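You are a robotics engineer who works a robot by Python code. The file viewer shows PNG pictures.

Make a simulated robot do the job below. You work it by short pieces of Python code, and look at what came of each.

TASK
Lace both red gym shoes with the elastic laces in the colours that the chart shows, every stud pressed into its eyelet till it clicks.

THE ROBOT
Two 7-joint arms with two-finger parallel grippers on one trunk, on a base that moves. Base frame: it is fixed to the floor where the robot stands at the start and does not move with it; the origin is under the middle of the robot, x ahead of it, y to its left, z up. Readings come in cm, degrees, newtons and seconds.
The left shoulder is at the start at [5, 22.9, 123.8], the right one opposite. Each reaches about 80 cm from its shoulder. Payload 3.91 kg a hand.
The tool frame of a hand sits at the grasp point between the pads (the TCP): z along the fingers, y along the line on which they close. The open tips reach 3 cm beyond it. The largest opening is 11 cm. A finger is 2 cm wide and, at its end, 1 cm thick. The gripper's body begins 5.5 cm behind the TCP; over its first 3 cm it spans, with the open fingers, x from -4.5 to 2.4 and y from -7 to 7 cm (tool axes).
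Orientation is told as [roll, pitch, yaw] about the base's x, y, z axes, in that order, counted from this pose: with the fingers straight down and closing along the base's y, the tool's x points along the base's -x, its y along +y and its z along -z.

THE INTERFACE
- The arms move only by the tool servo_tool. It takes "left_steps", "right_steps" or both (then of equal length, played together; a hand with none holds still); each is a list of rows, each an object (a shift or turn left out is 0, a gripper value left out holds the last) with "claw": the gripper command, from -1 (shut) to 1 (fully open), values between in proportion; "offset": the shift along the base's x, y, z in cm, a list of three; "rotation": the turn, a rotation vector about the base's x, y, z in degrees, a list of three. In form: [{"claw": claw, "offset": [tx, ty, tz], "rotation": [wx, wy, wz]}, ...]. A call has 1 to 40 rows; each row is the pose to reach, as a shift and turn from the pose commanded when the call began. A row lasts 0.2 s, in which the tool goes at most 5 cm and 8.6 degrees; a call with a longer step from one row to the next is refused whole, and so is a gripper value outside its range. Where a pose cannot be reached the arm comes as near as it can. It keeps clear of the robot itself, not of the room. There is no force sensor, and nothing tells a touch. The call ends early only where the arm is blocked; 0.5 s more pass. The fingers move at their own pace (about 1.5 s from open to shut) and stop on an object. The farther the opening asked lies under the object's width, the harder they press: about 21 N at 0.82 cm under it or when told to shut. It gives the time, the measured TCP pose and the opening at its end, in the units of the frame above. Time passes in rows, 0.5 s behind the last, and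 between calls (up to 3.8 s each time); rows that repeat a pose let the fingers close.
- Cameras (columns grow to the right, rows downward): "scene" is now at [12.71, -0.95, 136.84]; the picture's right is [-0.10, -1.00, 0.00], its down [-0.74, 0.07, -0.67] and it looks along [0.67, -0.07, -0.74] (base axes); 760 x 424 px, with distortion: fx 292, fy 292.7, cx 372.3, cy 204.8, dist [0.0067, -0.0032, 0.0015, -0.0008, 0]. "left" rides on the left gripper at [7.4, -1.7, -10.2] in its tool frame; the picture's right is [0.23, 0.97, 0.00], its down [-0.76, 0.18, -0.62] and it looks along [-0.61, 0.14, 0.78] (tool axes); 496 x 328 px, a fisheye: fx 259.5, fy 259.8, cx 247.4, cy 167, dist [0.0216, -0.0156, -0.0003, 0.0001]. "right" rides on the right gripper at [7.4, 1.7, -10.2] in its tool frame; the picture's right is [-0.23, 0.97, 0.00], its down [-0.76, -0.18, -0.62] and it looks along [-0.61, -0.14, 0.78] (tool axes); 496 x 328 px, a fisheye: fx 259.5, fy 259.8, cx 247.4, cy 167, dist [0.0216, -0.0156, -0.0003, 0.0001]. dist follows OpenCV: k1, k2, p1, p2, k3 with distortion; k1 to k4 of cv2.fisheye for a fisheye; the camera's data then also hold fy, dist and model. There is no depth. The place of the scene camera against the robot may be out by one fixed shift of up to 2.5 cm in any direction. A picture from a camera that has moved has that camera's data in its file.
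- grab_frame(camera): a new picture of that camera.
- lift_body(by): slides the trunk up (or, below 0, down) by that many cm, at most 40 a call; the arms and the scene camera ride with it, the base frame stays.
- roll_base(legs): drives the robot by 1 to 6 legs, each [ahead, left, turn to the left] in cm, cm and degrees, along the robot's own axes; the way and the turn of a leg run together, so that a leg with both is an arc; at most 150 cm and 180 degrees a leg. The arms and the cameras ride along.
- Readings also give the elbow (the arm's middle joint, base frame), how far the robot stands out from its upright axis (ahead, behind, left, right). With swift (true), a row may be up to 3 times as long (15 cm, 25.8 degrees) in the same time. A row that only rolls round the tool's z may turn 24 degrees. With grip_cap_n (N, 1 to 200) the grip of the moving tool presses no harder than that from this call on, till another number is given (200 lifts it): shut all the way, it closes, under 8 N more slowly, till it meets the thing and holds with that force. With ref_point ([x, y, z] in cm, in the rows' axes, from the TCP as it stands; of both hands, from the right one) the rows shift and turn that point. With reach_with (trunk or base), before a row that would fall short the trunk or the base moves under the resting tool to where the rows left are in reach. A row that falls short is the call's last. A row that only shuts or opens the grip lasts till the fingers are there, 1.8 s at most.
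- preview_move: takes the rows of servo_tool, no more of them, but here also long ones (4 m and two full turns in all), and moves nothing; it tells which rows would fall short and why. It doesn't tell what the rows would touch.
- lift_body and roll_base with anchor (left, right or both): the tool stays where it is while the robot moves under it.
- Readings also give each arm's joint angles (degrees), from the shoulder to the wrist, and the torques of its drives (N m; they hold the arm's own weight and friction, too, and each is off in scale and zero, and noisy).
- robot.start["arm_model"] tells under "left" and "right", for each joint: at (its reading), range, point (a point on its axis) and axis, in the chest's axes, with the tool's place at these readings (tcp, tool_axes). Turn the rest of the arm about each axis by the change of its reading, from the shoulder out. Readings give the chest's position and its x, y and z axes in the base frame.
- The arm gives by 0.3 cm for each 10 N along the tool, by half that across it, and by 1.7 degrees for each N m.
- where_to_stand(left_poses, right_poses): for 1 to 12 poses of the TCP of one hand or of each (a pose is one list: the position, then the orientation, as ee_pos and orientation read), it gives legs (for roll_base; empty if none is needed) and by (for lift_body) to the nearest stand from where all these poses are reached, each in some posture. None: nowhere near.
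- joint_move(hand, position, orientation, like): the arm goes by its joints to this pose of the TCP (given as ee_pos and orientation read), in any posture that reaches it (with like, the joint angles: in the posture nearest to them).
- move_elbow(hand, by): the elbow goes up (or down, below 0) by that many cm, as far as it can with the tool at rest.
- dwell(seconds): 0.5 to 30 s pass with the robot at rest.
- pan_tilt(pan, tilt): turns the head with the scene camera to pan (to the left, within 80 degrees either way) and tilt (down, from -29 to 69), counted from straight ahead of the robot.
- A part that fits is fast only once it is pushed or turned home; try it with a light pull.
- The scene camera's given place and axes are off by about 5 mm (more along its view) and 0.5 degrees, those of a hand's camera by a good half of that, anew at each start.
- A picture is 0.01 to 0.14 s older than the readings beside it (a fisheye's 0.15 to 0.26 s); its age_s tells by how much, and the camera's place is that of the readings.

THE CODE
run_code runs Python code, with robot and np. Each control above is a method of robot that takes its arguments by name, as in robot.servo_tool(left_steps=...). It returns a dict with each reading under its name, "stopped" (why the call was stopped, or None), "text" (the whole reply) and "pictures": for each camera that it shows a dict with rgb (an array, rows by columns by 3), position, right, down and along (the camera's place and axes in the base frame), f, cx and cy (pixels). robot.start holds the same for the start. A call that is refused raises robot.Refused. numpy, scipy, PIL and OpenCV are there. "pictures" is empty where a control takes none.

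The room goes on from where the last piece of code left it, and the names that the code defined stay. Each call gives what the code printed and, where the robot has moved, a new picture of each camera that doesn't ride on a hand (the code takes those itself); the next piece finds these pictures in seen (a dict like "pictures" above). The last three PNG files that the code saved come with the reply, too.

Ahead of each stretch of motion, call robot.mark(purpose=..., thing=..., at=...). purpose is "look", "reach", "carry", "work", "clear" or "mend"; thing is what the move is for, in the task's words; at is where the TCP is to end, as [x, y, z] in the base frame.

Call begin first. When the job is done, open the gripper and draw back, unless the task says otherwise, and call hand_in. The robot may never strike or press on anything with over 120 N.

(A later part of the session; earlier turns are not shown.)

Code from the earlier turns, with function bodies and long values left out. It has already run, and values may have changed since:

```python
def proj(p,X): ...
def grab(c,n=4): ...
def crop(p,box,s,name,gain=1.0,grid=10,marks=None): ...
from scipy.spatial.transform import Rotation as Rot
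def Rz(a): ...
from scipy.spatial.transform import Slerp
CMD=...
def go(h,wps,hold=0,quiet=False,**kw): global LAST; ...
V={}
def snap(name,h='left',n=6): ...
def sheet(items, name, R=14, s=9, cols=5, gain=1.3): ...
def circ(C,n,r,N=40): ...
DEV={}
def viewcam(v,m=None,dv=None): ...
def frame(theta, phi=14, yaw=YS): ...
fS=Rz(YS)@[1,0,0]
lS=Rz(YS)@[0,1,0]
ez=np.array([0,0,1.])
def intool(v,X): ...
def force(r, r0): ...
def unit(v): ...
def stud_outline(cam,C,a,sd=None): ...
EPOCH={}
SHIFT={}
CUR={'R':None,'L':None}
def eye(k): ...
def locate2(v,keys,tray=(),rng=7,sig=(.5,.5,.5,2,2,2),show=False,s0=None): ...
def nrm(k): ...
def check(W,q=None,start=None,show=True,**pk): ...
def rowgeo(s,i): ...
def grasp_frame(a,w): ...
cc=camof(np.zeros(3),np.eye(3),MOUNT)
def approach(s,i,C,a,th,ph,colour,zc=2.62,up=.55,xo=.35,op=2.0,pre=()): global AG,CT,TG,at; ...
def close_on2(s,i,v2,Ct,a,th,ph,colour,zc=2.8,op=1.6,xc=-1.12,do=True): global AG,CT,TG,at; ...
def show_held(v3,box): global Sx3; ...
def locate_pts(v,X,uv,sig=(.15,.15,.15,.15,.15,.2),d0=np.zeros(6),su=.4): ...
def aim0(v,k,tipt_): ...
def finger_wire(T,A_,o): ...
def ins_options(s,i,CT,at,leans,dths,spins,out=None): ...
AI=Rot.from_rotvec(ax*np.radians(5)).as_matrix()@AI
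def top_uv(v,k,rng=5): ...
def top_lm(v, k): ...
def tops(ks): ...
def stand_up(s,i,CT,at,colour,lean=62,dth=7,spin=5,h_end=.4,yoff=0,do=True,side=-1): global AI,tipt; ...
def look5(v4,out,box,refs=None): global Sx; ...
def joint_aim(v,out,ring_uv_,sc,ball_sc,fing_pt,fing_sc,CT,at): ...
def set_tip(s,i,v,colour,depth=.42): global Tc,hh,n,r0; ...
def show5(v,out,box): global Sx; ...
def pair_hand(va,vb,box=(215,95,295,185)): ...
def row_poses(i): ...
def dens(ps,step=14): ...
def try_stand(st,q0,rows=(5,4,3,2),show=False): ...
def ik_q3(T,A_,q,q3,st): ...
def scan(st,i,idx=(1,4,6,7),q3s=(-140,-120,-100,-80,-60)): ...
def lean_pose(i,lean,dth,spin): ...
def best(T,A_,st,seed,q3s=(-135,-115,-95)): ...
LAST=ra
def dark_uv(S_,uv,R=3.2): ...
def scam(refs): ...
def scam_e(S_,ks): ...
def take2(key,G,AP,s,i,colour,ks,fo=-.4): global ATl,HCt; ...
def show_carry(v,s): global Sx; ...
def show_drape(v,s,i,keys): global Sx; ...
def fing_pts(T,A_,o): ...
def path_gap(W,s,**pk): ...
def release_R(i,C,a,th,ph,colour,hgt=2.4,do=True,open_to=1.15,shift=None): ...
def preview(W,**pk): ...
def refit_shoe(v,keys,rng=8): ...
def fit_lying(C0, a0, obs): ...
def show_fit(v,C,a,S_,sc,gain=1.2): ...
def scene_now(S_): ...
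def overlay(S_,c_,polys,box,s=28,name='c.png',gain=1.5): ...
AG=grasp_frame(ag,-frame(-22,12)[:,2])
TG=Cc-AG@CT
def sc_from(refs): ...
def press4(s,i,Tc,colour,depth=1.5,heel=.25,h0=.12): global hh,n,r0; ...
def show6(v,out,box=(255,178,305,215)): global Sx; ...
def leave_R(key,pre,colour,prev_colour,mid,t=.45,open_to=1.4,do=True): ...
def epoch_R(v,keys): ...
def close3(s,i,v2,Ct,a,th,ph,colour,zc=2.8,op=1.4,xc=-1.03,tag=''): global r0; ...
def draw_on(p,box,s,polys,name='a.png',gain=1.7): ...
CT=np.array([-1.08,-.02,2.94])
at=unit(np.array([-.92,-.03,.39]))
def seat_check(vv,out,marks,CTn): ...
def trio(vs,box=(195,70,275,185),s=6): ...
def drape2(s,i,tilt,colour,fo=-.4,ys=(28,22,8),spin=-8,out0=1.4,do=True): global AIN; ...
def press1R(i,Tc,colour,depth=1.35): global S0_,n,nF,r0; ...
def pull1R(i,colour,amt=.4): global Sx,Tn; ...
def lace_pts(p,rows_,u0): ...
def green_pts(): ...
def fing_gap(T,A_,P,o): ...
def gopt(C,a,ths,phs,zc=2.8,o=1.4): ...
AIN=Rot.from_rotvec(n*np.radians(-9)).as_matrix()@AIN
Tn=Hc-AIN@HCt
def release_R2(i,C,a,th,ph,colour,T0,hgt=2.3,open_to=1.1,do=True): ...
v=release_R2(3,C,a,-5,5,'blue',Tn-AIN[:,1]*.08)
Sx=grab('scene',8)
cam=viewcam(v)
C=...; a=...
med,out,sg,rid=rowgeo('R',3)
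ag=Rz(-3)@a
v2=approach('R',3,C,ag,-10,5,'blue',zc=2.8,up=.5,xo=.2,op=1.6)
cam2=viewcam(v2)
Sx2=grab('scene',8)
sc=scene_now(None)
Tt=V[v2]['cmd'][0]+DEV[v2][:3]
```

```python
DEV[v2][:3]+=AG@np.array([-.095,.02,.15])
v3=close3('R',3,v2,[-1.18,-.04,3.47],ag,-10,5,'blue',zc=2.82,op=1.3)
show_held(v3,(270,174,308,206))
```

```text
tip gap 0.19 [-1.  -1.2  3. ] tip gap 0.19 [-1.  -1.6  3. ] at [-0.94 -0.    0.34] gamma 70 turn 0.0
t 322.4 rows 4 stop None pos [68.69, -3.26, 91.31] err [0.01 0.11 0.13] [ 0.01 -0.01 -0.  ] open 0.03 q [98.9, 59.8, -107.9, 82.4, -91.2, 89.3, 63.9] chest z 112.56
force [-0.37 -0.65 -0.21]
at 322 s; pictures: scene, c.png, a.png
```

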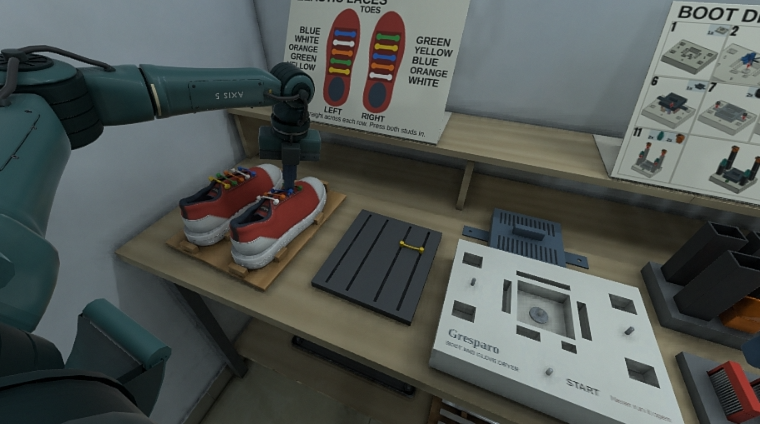

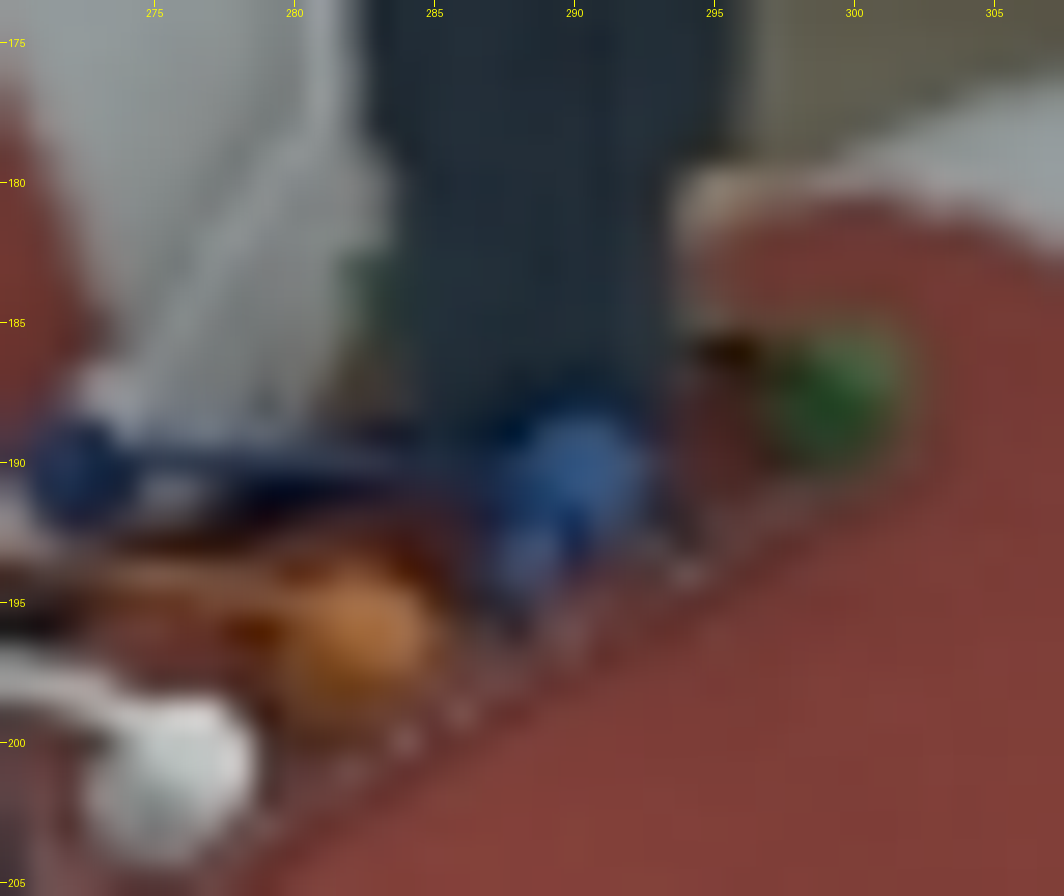

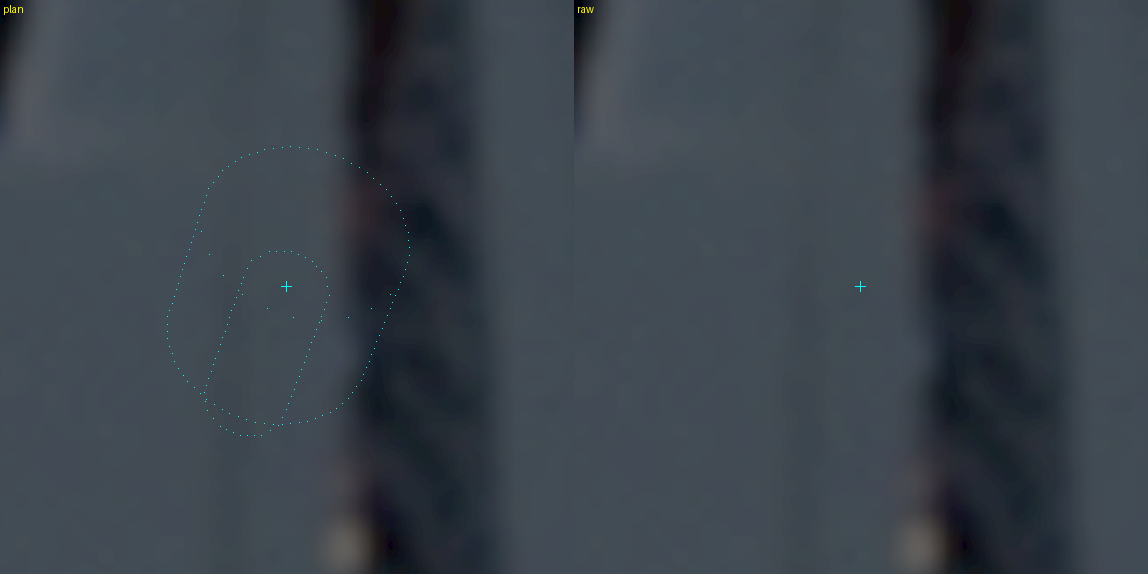

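```python
robot.mark(purpose='mend',thing='blue lace, loose stud',at=TG.tolist())
go('left',[(TG,AG,1.5)],hold=1)
v2='g2R3';snap(v2);EPOCH[v2]=dict(CUR);DEV[v2]=np.r_[np.array(LAST['left_ee_pos'])-CMD['left'][0],0,0,0]
cam2=viewcam(v2)
crop(V[v2],(170,60,320,175),7,'b.png',1.5,grid=10,marks=proj(cam2,[eye('R'+c_+'%d'%j) for j in range(1,6) for c_ in'LR']))
Sx2=grab('scene',8);crop(Sx2,(270,174,308,206),28,'c.png',1.6,grid=5)
sheet([(V[v2],'plan',proj(cc,CT)[0],stud_outline(cc,CT,at)),(V[v2],'raw',proj(cc,CT)[0],[])],'a.png',R=20,s=14,cols=2,gain=2.0);print(proj(cc,CT))
```

```text
t 323.4 rows 2 stop None pos [68.69, -3.26, 91.31] err [0.01 0.11 0.13] [ 0.01 -0.01 -0.  ] open 1.47 q [98.9, 59.8, -107.9, 82.4, -91.2, 89.3, 63.9] chest z 112.56
[[241.9  146.71]]
at 323 s; pictures: scene, b.png, c.png, a.png
```

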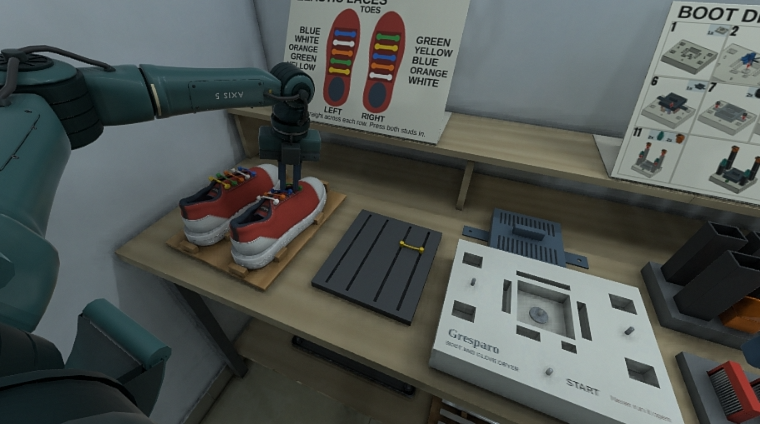

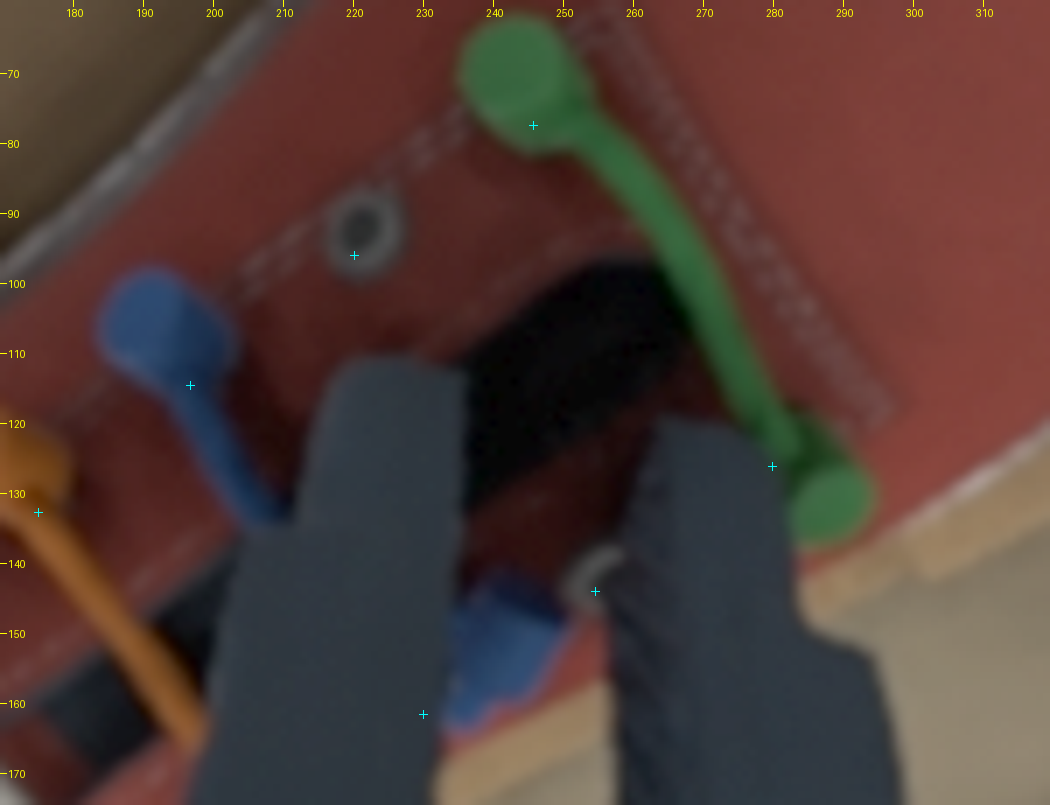

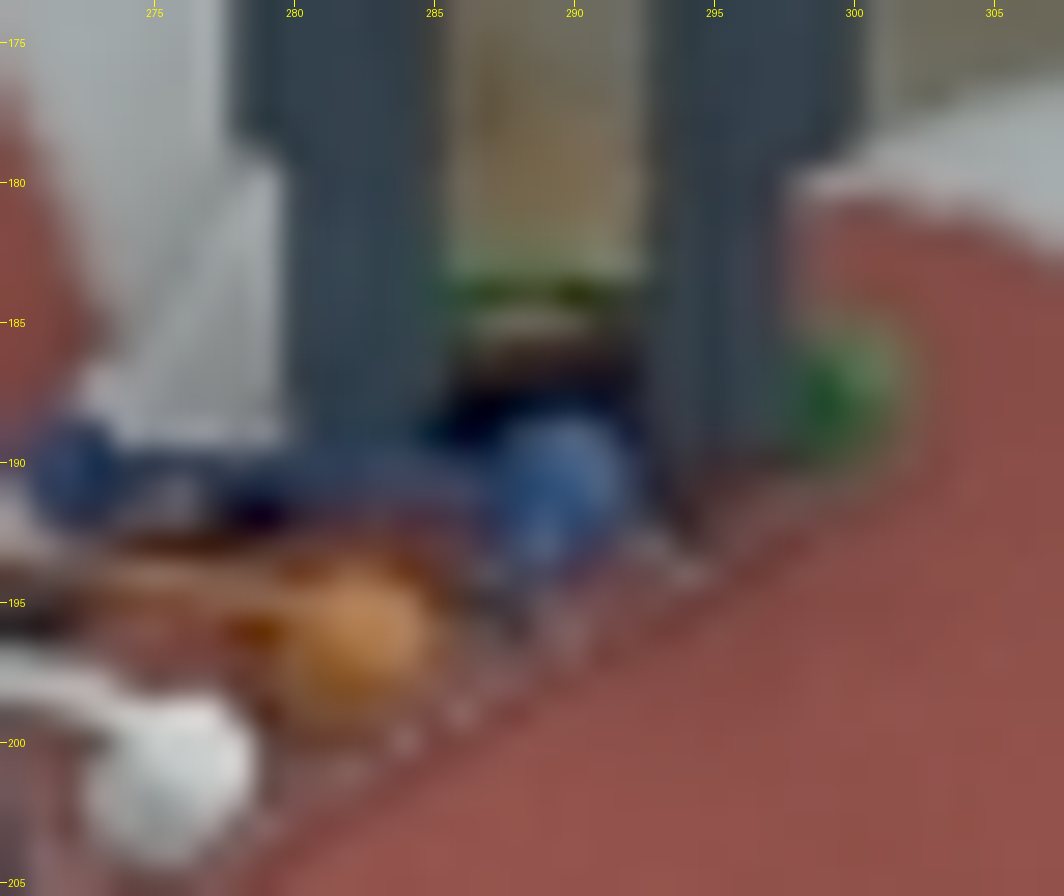

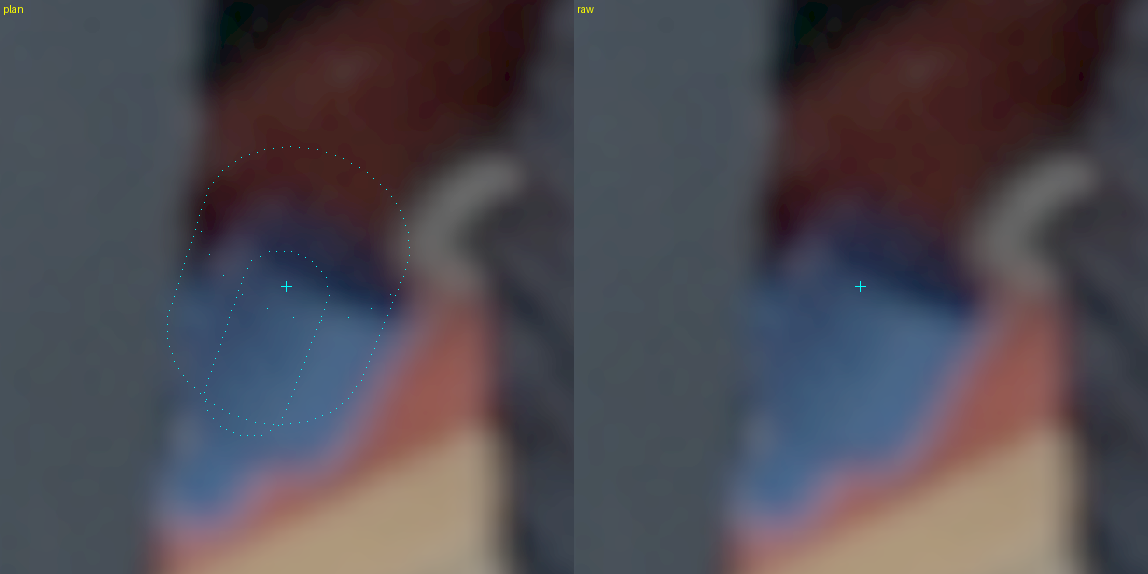

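```python
locate_pts(v2,[eye('RL2'),eye('RR2')],[(221.6,92.7),(255.6,142.2)],d0=DEV[v2],sig=(.12,.12,.12,.15,.15,.2),su=.7)
cam2=viewcam(v2);sc=scene_now(None);sc['cx']+=1.16;sc['cy']-=.83
C2,a2=fit_lying(C,unit(-fS-lS*.3),[(cam2,-.4,(243.9,145.7),.4),(cam2,0,(241.2,151.3),.5),(cam2,.81,(235.6,160.8),.5),(sc,0,(289.5,190.6),.3),(sc,.81,(288.9,192.8),.3)])
print(intool(v2,C2),AG.T@a2,'toe',(C2-rid)@fS,'lat',(C2-rid)@lS,'a in shoe',a2@fS,a2@lS)
Tt=V[v2]['cmd'][0]+DEV[v2][:3]
overlay(Sx2,sc,[proj(sc,L) for L in finger_wire(Tt,AG,.75)]+stud_outline(sc,C2,a2)+[proj(sc,circ(eye(k),nrm(k),.4)) for k in['RR2','RR3']],(270,174,310,206),gain=1.9)
sheet([(V[v2],'fit',proj(cam2,C2)[0],stud_outline(cam2,C2,a2)),(V[v2],'raw',proj(cam2,C2)[0],[])],'a.png',R=16,s=15,cols=2,gain=1.9)
gopt(C2,a2,(0,-6,-12),(6,10,14,18),zc=2.8,o=1.3)
```

```text
g2R3 [-0.15  0.05  0.16  0.01  0.02  0.05] [-0.4  1.2  0.2 -0.7]
C [67.17 -3.52 88.42] a [-0.94 -0.33  0.05] elev 3 over surf [0.53] res [ 0.2  0.4  0.1 -0.6  0.6  0.3 -0.7  0.1 -1.   0.1]
[-1.4   0.04  2.9 ] [-0.98 -0.2  -0.05] toe 1.1347356638726176 lat -1.5679693387642595 a in shoe -0.8814218267540912 -0.4700017535517015
th 0 ph 6 gamma 87 tip -0.20 ring 0.35 green 0.13
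th 0 ph 10 gamma 84 tip -0.15 ring 0.29 green 0.12
th 0 ph 14 gamma 80 tip -0.10 ring 0.23 green 0.05
th 0 ph 18 gamma 77 tip -0.06 ring 0.16 green 0.05
th -6 ph 6 gamma 90 tip -0.05 ring 0.34 green 0.13
th -6 ph 10 gamma 87 tip -0.01 ring 0.28 green 0.09
th -6 ph 14 gamma 83 tip 0.03 ring 0.22 green 0.03
th -6 ph 18 gamma 80 tip 0.07 ring 0.15 green 0.03
th -12 ph 6 gamma 93 tip 0.07 ring 0.33 green 0.14
th -12 ph 10 gamma 90 tip 0.10 ring 0.27 green 0.05
th -12 ph 14 gamma 86 tip 0.13 ring 0.21 green 0.05
th -12 ph 18 gamma 83 tip 0.16 ring 0.14 green 0.00
at 323 s; pictures: c.png, a.png
```

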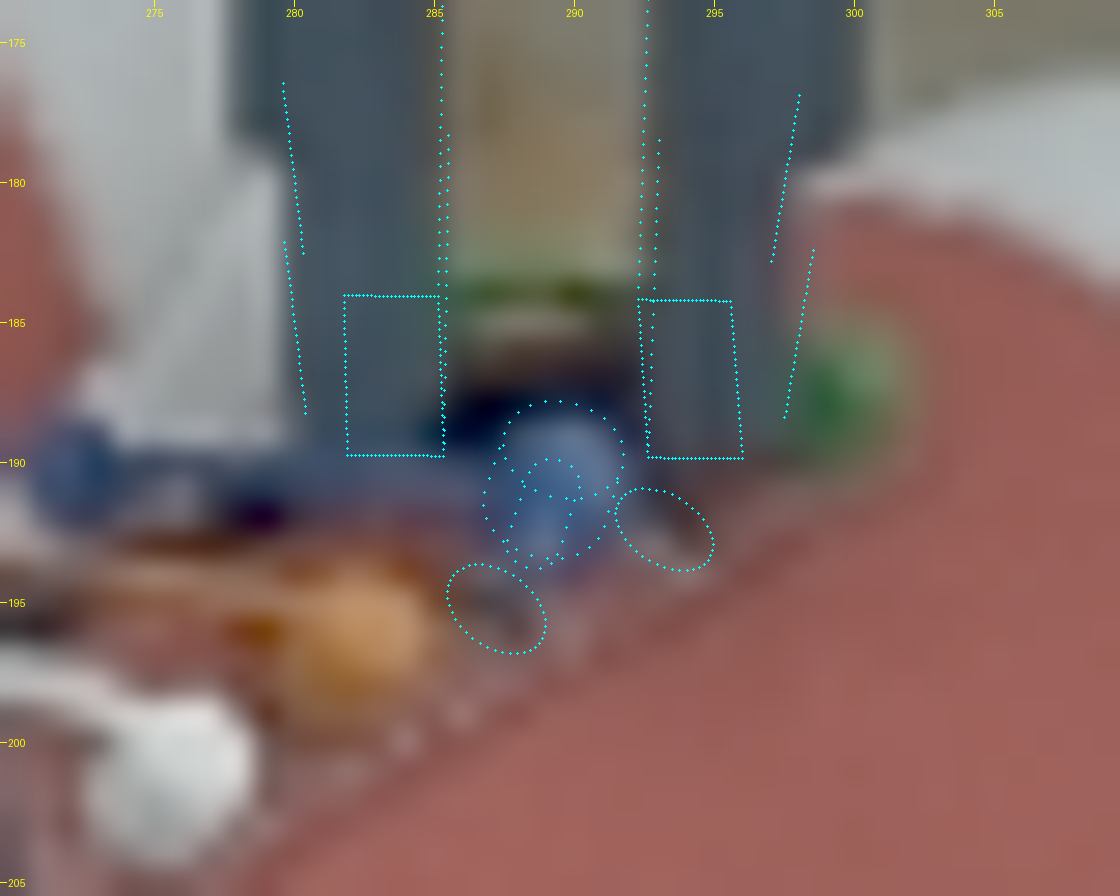

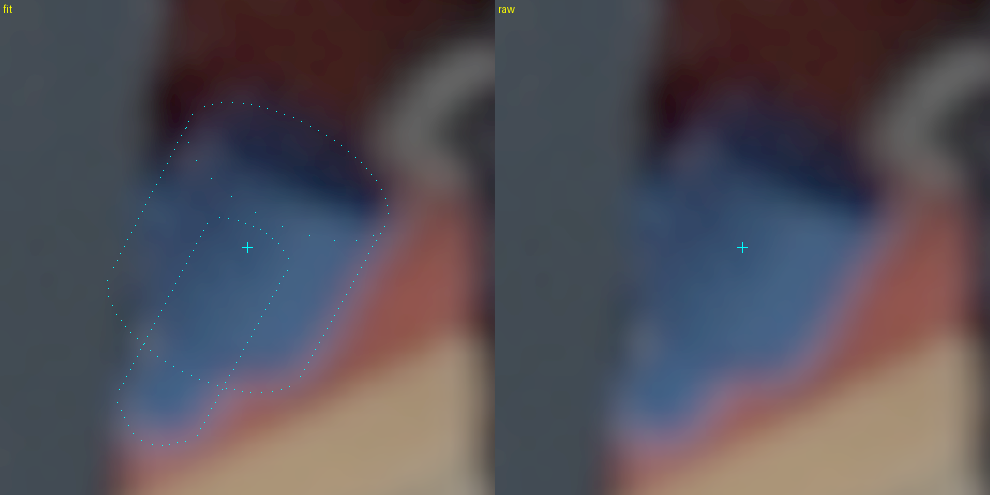

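```python
a2=unit(a2+ez*.07);ag=a2
close_on2('R',3,v2,[-1.4,.04,2.9],ag,-10,15,'blue',zc=2.8,op=1.35,xc=-.97,do=False)
print('green',[round(fing_gap(TG+DEV[v2][:3],AG,green_pts(),o),2) for o in(.76,1.35)],'ring',fing_gap(TG+DEV[v2][:3],AG,circ(eye('RR2')+nrm('RR2')*.1,nrm('RR2'),.35,16),1.))
robot.mark(purpose='mend',thing='blue lace, loose stud',at=TG.tolist());r0=LAST
go('left',[(TG+AG[:,0]*.15-AG[:,2]*.1,AG,1.4),(TG,AG,1.35)],hold=2);print(force(LAST,r0))
v2b='g3R3';snap(v2b);EPOCH[v2b]=dict(CUR);DEV[v2b]=np.r_[np.array(LAST['left_ee_pos'])-CMD['left'][0],0,0,0]
sheet([(V[v2b],'plan',proj(cc,CT)[0],stud_outline(cc,CT,at)),(V[v2b],'raw',proj(cc,CT)[0],[])],'a.png',R=20,s=14,cols=2,gain=2.0)
Sx2=grab('scene',8);sc=scene_now(None);sc['cx']+=1.16;sc['cy']-=.83;Tt=TG+DEV[v2][:3]
overlay(Sx2,sc,[proj(sc,L) for L in finger_wire(Tt,AG,.67)]+stud_outline(sc,Tt+AG@CT,a2)+[proj(sc,circ(eye(k),nrm(k),.4)) for k in['RR2','RR3']],(270,174,310,206),gain=1.9)
crop(V[v2b],(170,60,320,175),7,'b.png',1.5,grid=10)
```

```text
tip gap 0.11 [-1.  -0.8  3. ] tip gap 0.11 [-1.  -1.2  3. ] at [-1.    0.    0.03] gamma 88 turn 16.0
green [0.22, 0.08] ring 0.20063357737225473
t 324.8 rows 6 stop None pos [68.86, -3.94, 90.91] err [ 0.   -0.1   0.12] [-0.05  0.07  0.03] open 1.38 q [96.7, 52.7, -108.2, 71.6, -86.3, 96.7, 47.7] chest z 112.56
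[-1.   -0.17 -0.34]
at 325 s; pictures: scene, a.png, c.png, b.png
```

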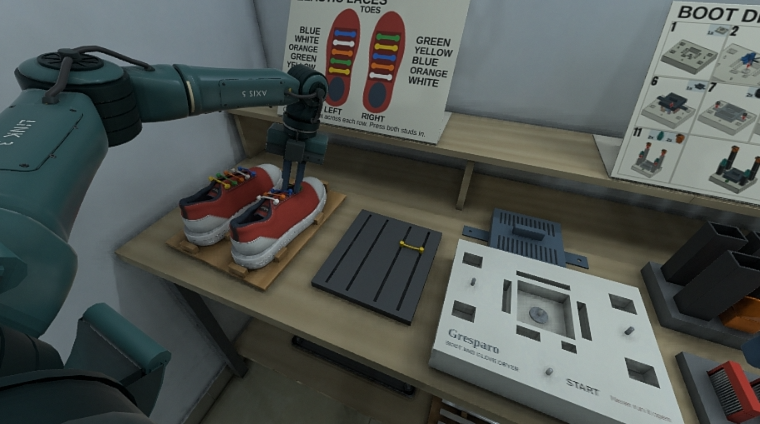

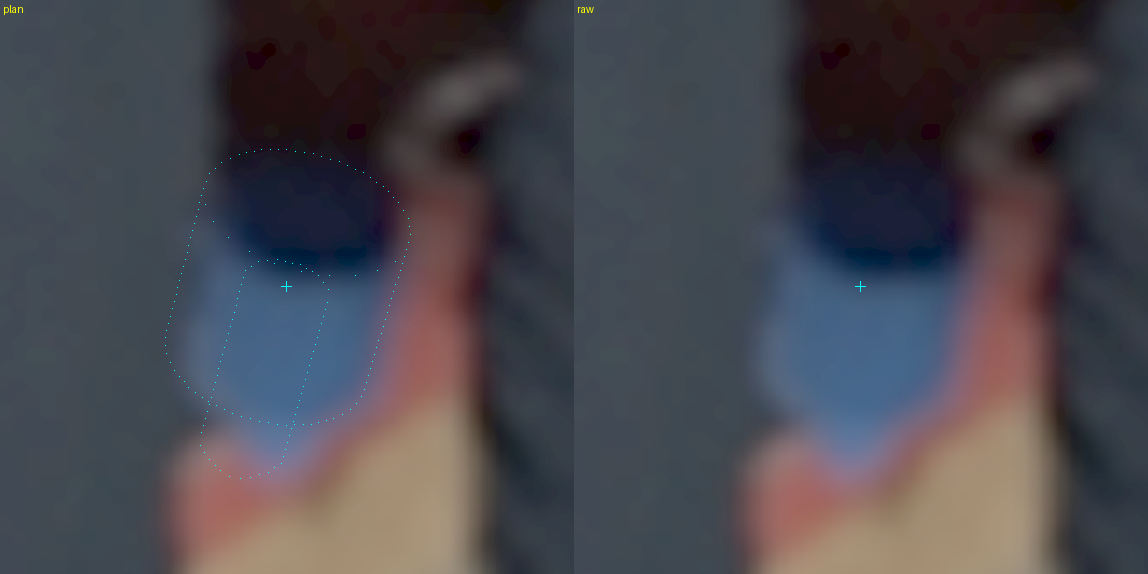

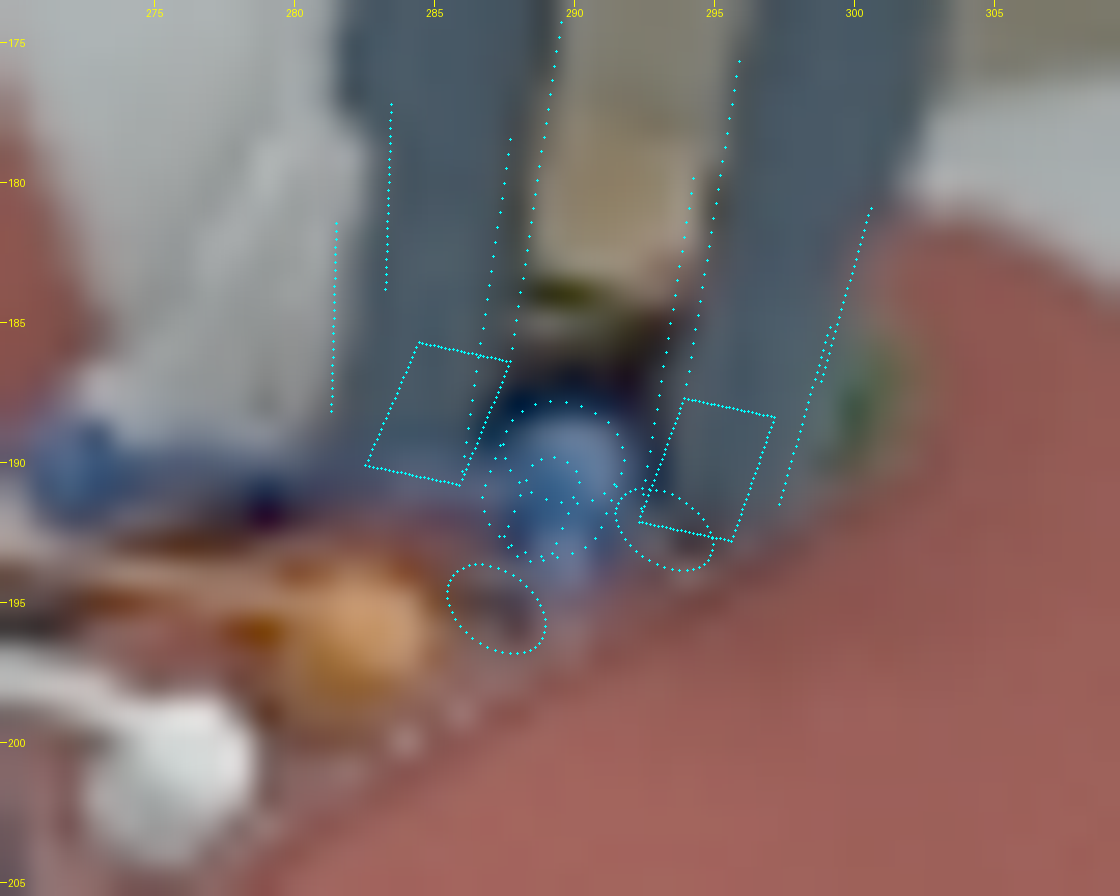

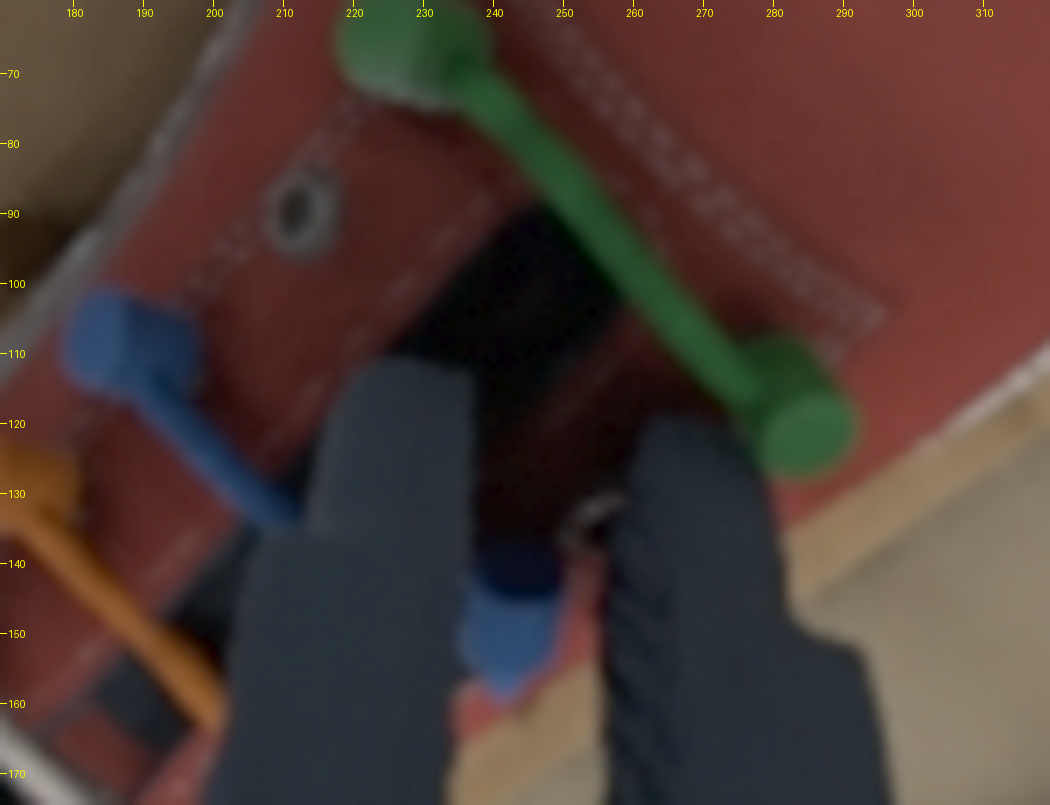

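```python
r0=LAST
go('left',[(TG,AG,0)],hold=0,grip_cap_n=7)
if LAST['left_opening']>.6: go('left',[(TG,AG,0)],grip_cap_n=200)
print(force(LAST,r0))
v3='cR3b';snap(v3);EPOCH[v3]=dict(CUR);show_held(v3,(270,174,308,206))
```

```text
t 325.9 rows 1 stop None pos [68.88, -3.92, 90.94] err [ 0.02 -0.08  0.15] [-0.11 -0.06  0.15] open 0.8 q [96.7, 52.7, -108.1, 71.6, -86.3, 96.6, 47.8] chest z 112.56
t 326.2 rows 1 stop None pos [68.88, -3.92, 90.94] err [ 0.02 -0.08  0.15] [-0.11 -0.06  0.15] open 0.8 q [96.7, 52.7, -108.1, 71.6, -86.3, 96.6, 47.8] chest z 112.56
[ 0.17 -0.66  0.15]
at 326 s; pictures: scene, c.png, a.png
```

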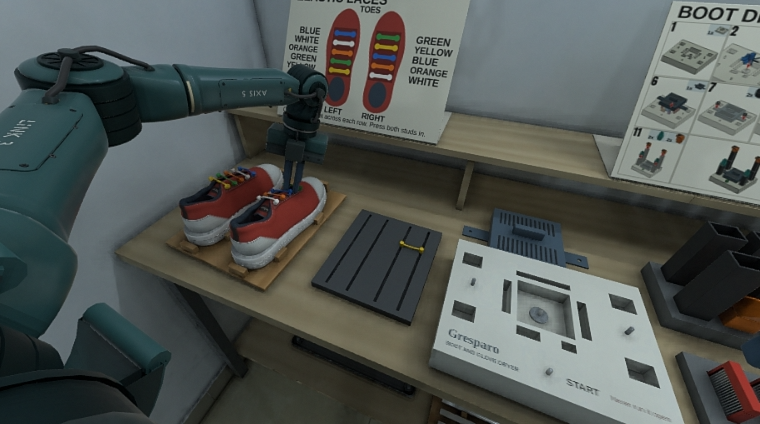

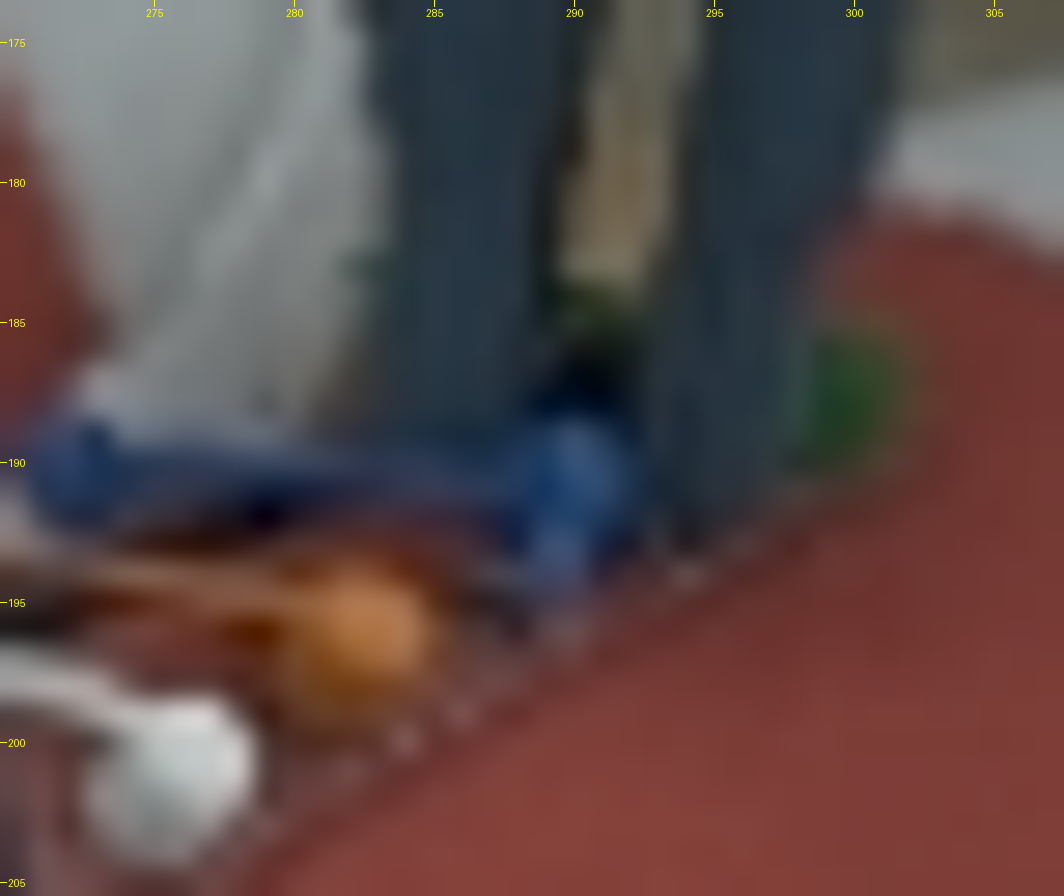

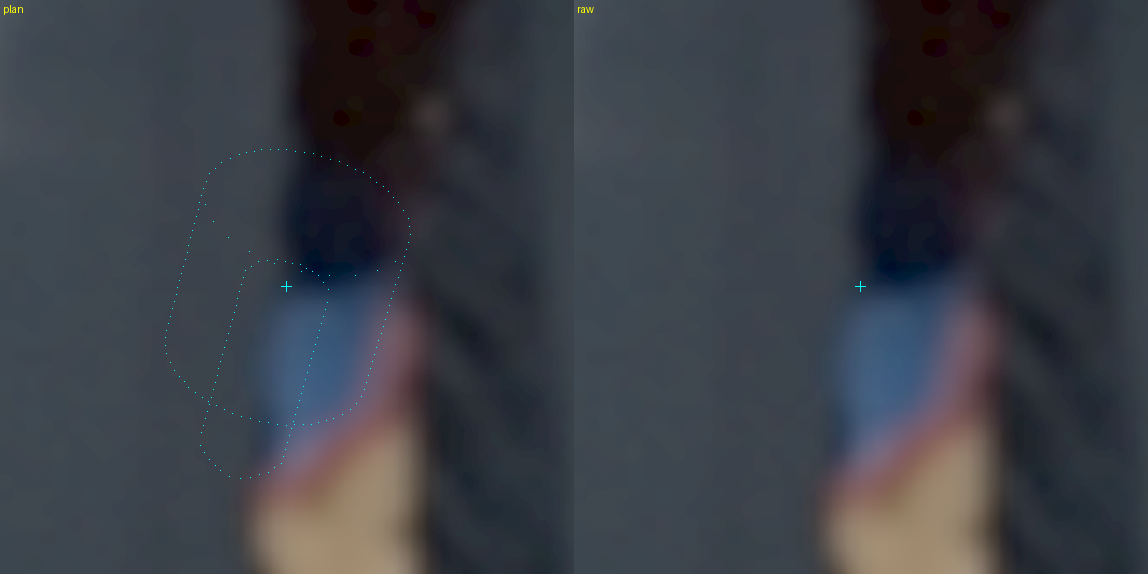

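```python
CT=np.array([-1.0,0,2.8]);at=unit(np.array([-.99,.03,.13]))
ins_options('R',3,CT,at,(64,68,72),(0,4),(12,20))
for lean,dth,spin in[(68,3,20),(68,3,14)]: stand_up('R',3,CT,at,'blue',lean,dth,spin,h_end=.4,do=False)
```

```text
lean 64 dth 0 spin 12 off 19 wall 27.7 shoe 1.6 tip 0.55 neighbour 0.30
lean 64 dth 0 spin 20 off 19 wall 27.1 shoe 1.9 tip 0.56 neighbour 0.27
lean 64 dth 4 spin 12 off 19 wall 27.2 shoe 1.7 tip 0.50 neighbour 0.30
lean 64 dth 4 spin 20 off 18 wall 26.4 shoe 1.9 tip 0.51 neighbour 0.27
lean 68 dth 0 spin 12 off 15 wall 27.3 shoe 0.9 tip 0.57 neighbour 0.19
lean 68 dth 0 spin 20 off 15 wall 26.4 shoe 1.3 tip 0.57 neighbour 0.16
lean 68 dth 4 spin 12 off 15 wall 26.9 shoe 0.9 tip 0.52 neighbour 0.20
lean 68 dth 4 spin 20 off 14 wall 25.7 shoe 1.3 tip 0.52 neighbour 0.17
lean 72 dth 0 spin 12 off 11 wall 26.9 shoe 0.1 tip 0.59 neighbour 0.08
lean 72 dth 0 spin 20 off 11 wall 25.7 shoe 0.8 tip 0.59 neighbour 0.06
lean 72 dth 4 spin 12 off 11 wall 26.4 shoe 0.2 tip 0.54 neighbour 0.09
lean 72 dth 4 spin 20 off 11 wall 25.0 shoe 0.7 tip 0.54 neighbour 0.07
off axis 14 head to head [4.2, 4.6, 4.9, 5.0, 5.1, 5.1] tip gap 0.36 neighbour 1.09
13 {'wall': 26.4, 'shoe': 2.2, 'shelf': 9.5, 'box': 9.0, 'elbow': 10.6, 'ikerr': 0.0} [  97.   93. -113.  122. -133.   40.   11.]
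off axis 15 head to head [4.2, 4.6, 4.9, 5.0, 5.1, 5.1] tip gap 0.36 neighbour 1.12
13 {'wall': 26.6, 'shoe': 2.1, 'shelf': 9.5, 'box': 9.0, 'elbow': 10.6, 'ikerr': 0.0} [  97.   92. -116.  125. -146.   43.   26.]
at 326 s; pictures: none, as the robot has not moved
```

```python
v4=stand_up('R',3,CT,at,'blue',65,3,18,h_end=.42)
look5(v4,'RR3',(262,170,310,205))
```

```text
off axis 17 head to head [4.2, 4.6, 4.9, 5.0, 5.1, 5.1] tip gap 0.36 neighbour 1.2
13 {'wall': 26.6, 'shoe': 2.7, 'shelf': 9.5, 'box': 9.0, 'elbow': 10.7, 'ikerr': 0.0} [  98.   91. -114.  123. -135.   45.   16.]
t 329.3 rows 15 stop None pos [65.04, -5.07, 91.72] err [ 0.1  -0.09  0.15] [ 0.25 -0.14 -0.06] open 0.78 q [94.6, 90.7, -109.9, 122.8, -135.1, 45.2, 15.9] chest z 112.55
elbow gap 10.653179999999995 [29.81, 16.01, 111.95]
at 329 s; pictures: scene, c.png, a.png, b.png
```

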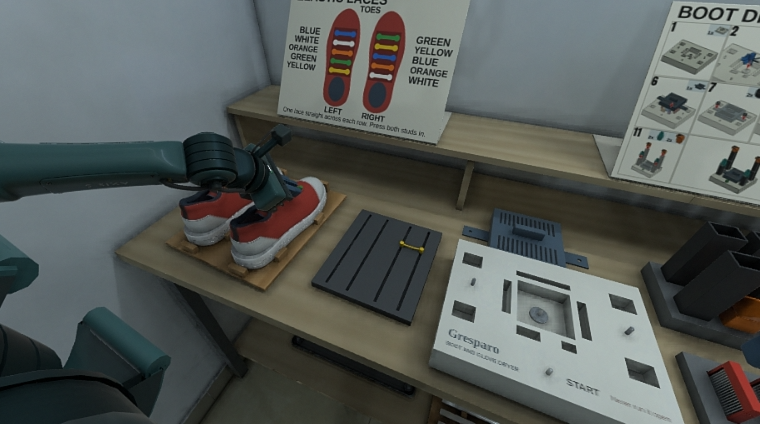

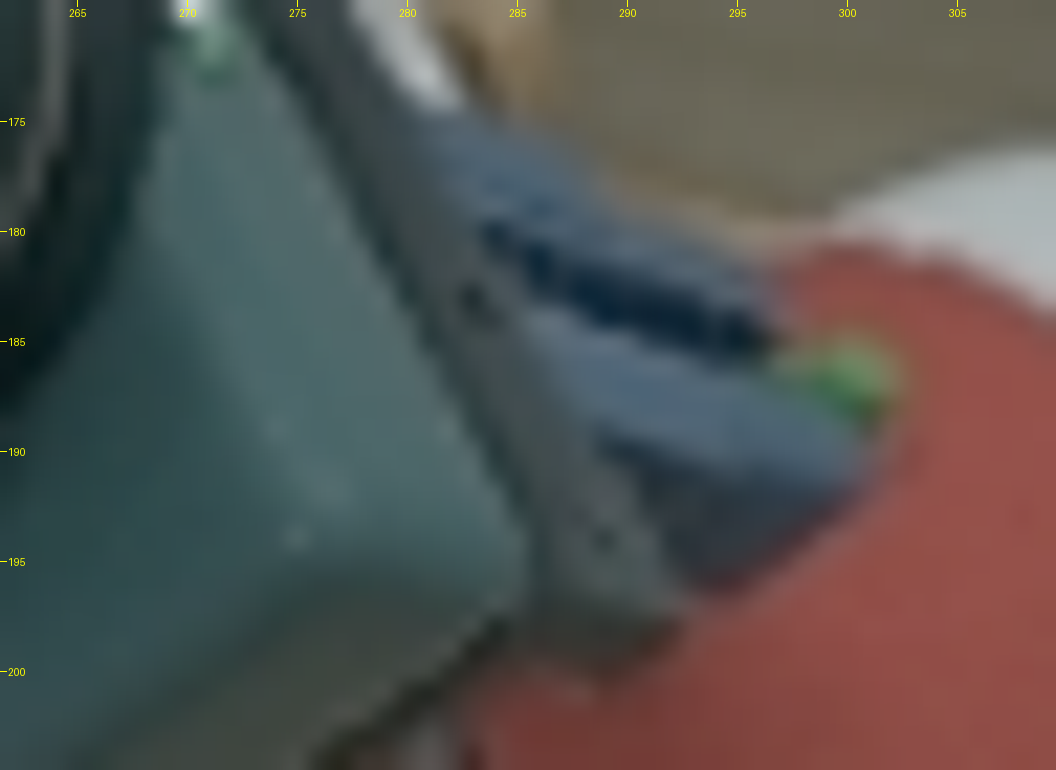

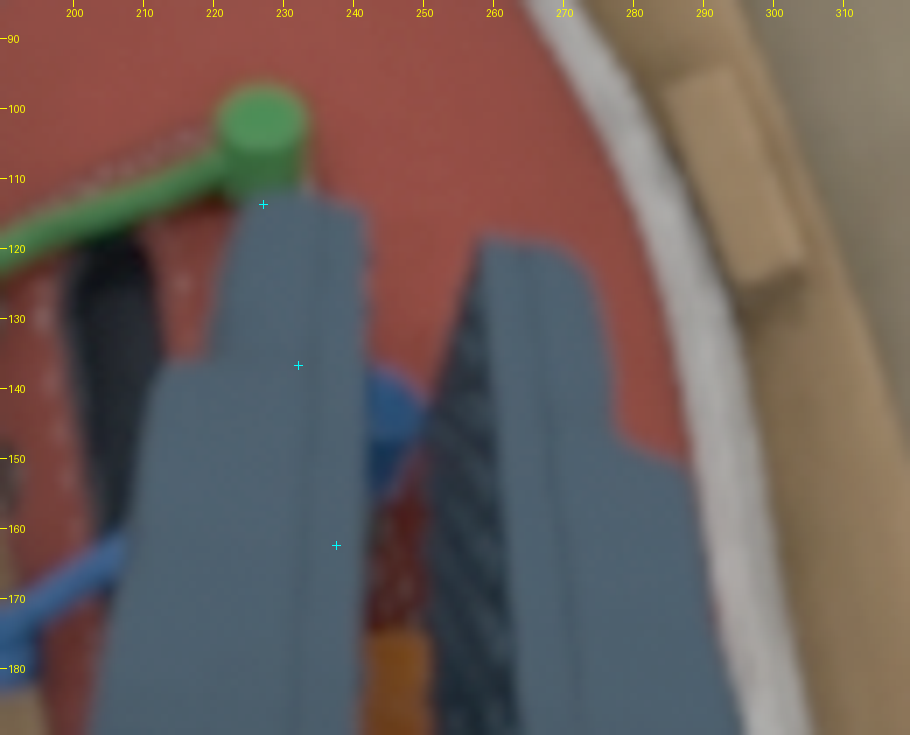

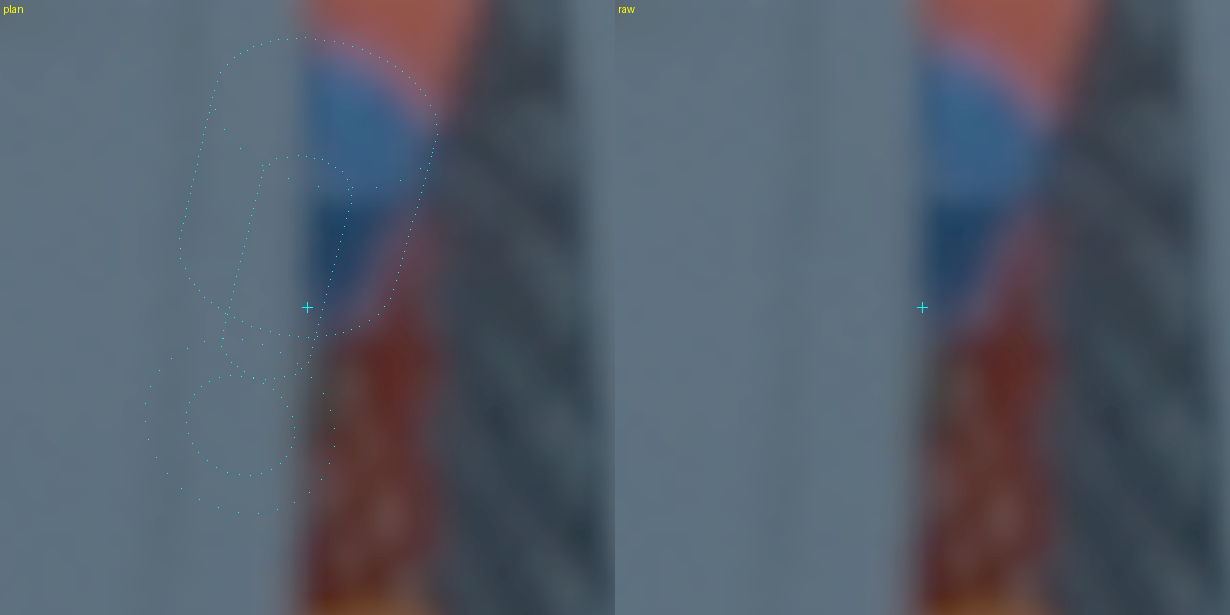

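```python
u1,c1=top_uv(v4,'RR1',rng=7);print(u1,c1)
locate_pts(v4,tops(['RR1'])+[eye('RR3')],[u1,(238.2,159.3)],d0=np.array([.03,-.05,.1,0,0,0]),su=.6,sig=(.2,.2,.2,.15,.15,.2))
cam=viewcam(v4);sc=scene_now(None);sc['cx']+=1.16+.3;sc['cy']-=.83
Tt=V[v4]['cmd'][0]+DEV[v4][:3]
overlay(Sx,sc,[proj(sc,L) for L in finger_wire(Tt,AI,.4)]+stud_outline(sc,eye('RR1')+nrm('RR1')*.47,-nrm('RR1')),(272,172,312,204))
CT=np.array([-1.0,-.05,2.8]);at=unit(np.array([-.97,-.13,.19]))
draw_on(V[v4],(170,80,270,205),8,[proj(cam,circ(eye('RR%d'%j),nrm('RR%d'%j),r_,30)) for j in(3,) for r_ in(.2,.42)]+sum([stud_outline(cam,eye(k)+nrm(k)*.47,-nrm(k)) for k in['RL3','RR1','RR4']],[])+stud_outline(cc,CT,at))
sheet([(V[v4],'plan',proj(cc,CT)[0]+[0,5],stud_outline(cc,CT,at)+[proj(cam,circ(eye('RR3'),nrm('RR3'),r_,30)) for r_ in (.24,.42)]),(V[v4],'raw',proj(cc,CT)[0]+[0,5],[]),(V['iR4'],'row4',proj(cc,CT)[0]+[0,5],[]),(V['iR5'],'row5',proj(cc,CT)[0]+[0,5],[])],'b.png',R=15,s=14,cols=4,gain=2.1)
Tc=aim0(v4,'RR3',CT+at*1.0);print(np.degrees(np.arccos(-(AI@at)@nrm('RR3'))),AI.T@nrm('RR3'))
```

```text
[227.17 101.41] [227.57 106.11]
iR3 [-0.1   0.08  0.03  0.01  0.01 -0.01] [ 0.3  0.3 -0.3 -0.1]
RR3 eyelet in tool [-2.29  0.03  3.2 ] tip above 0.36 sideways [0.02 0.22 0.07]
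13.73988240126682 [ 0.91  0.05 -0.41]
at 329 s; pictures: c.png, a.png, b.png
```

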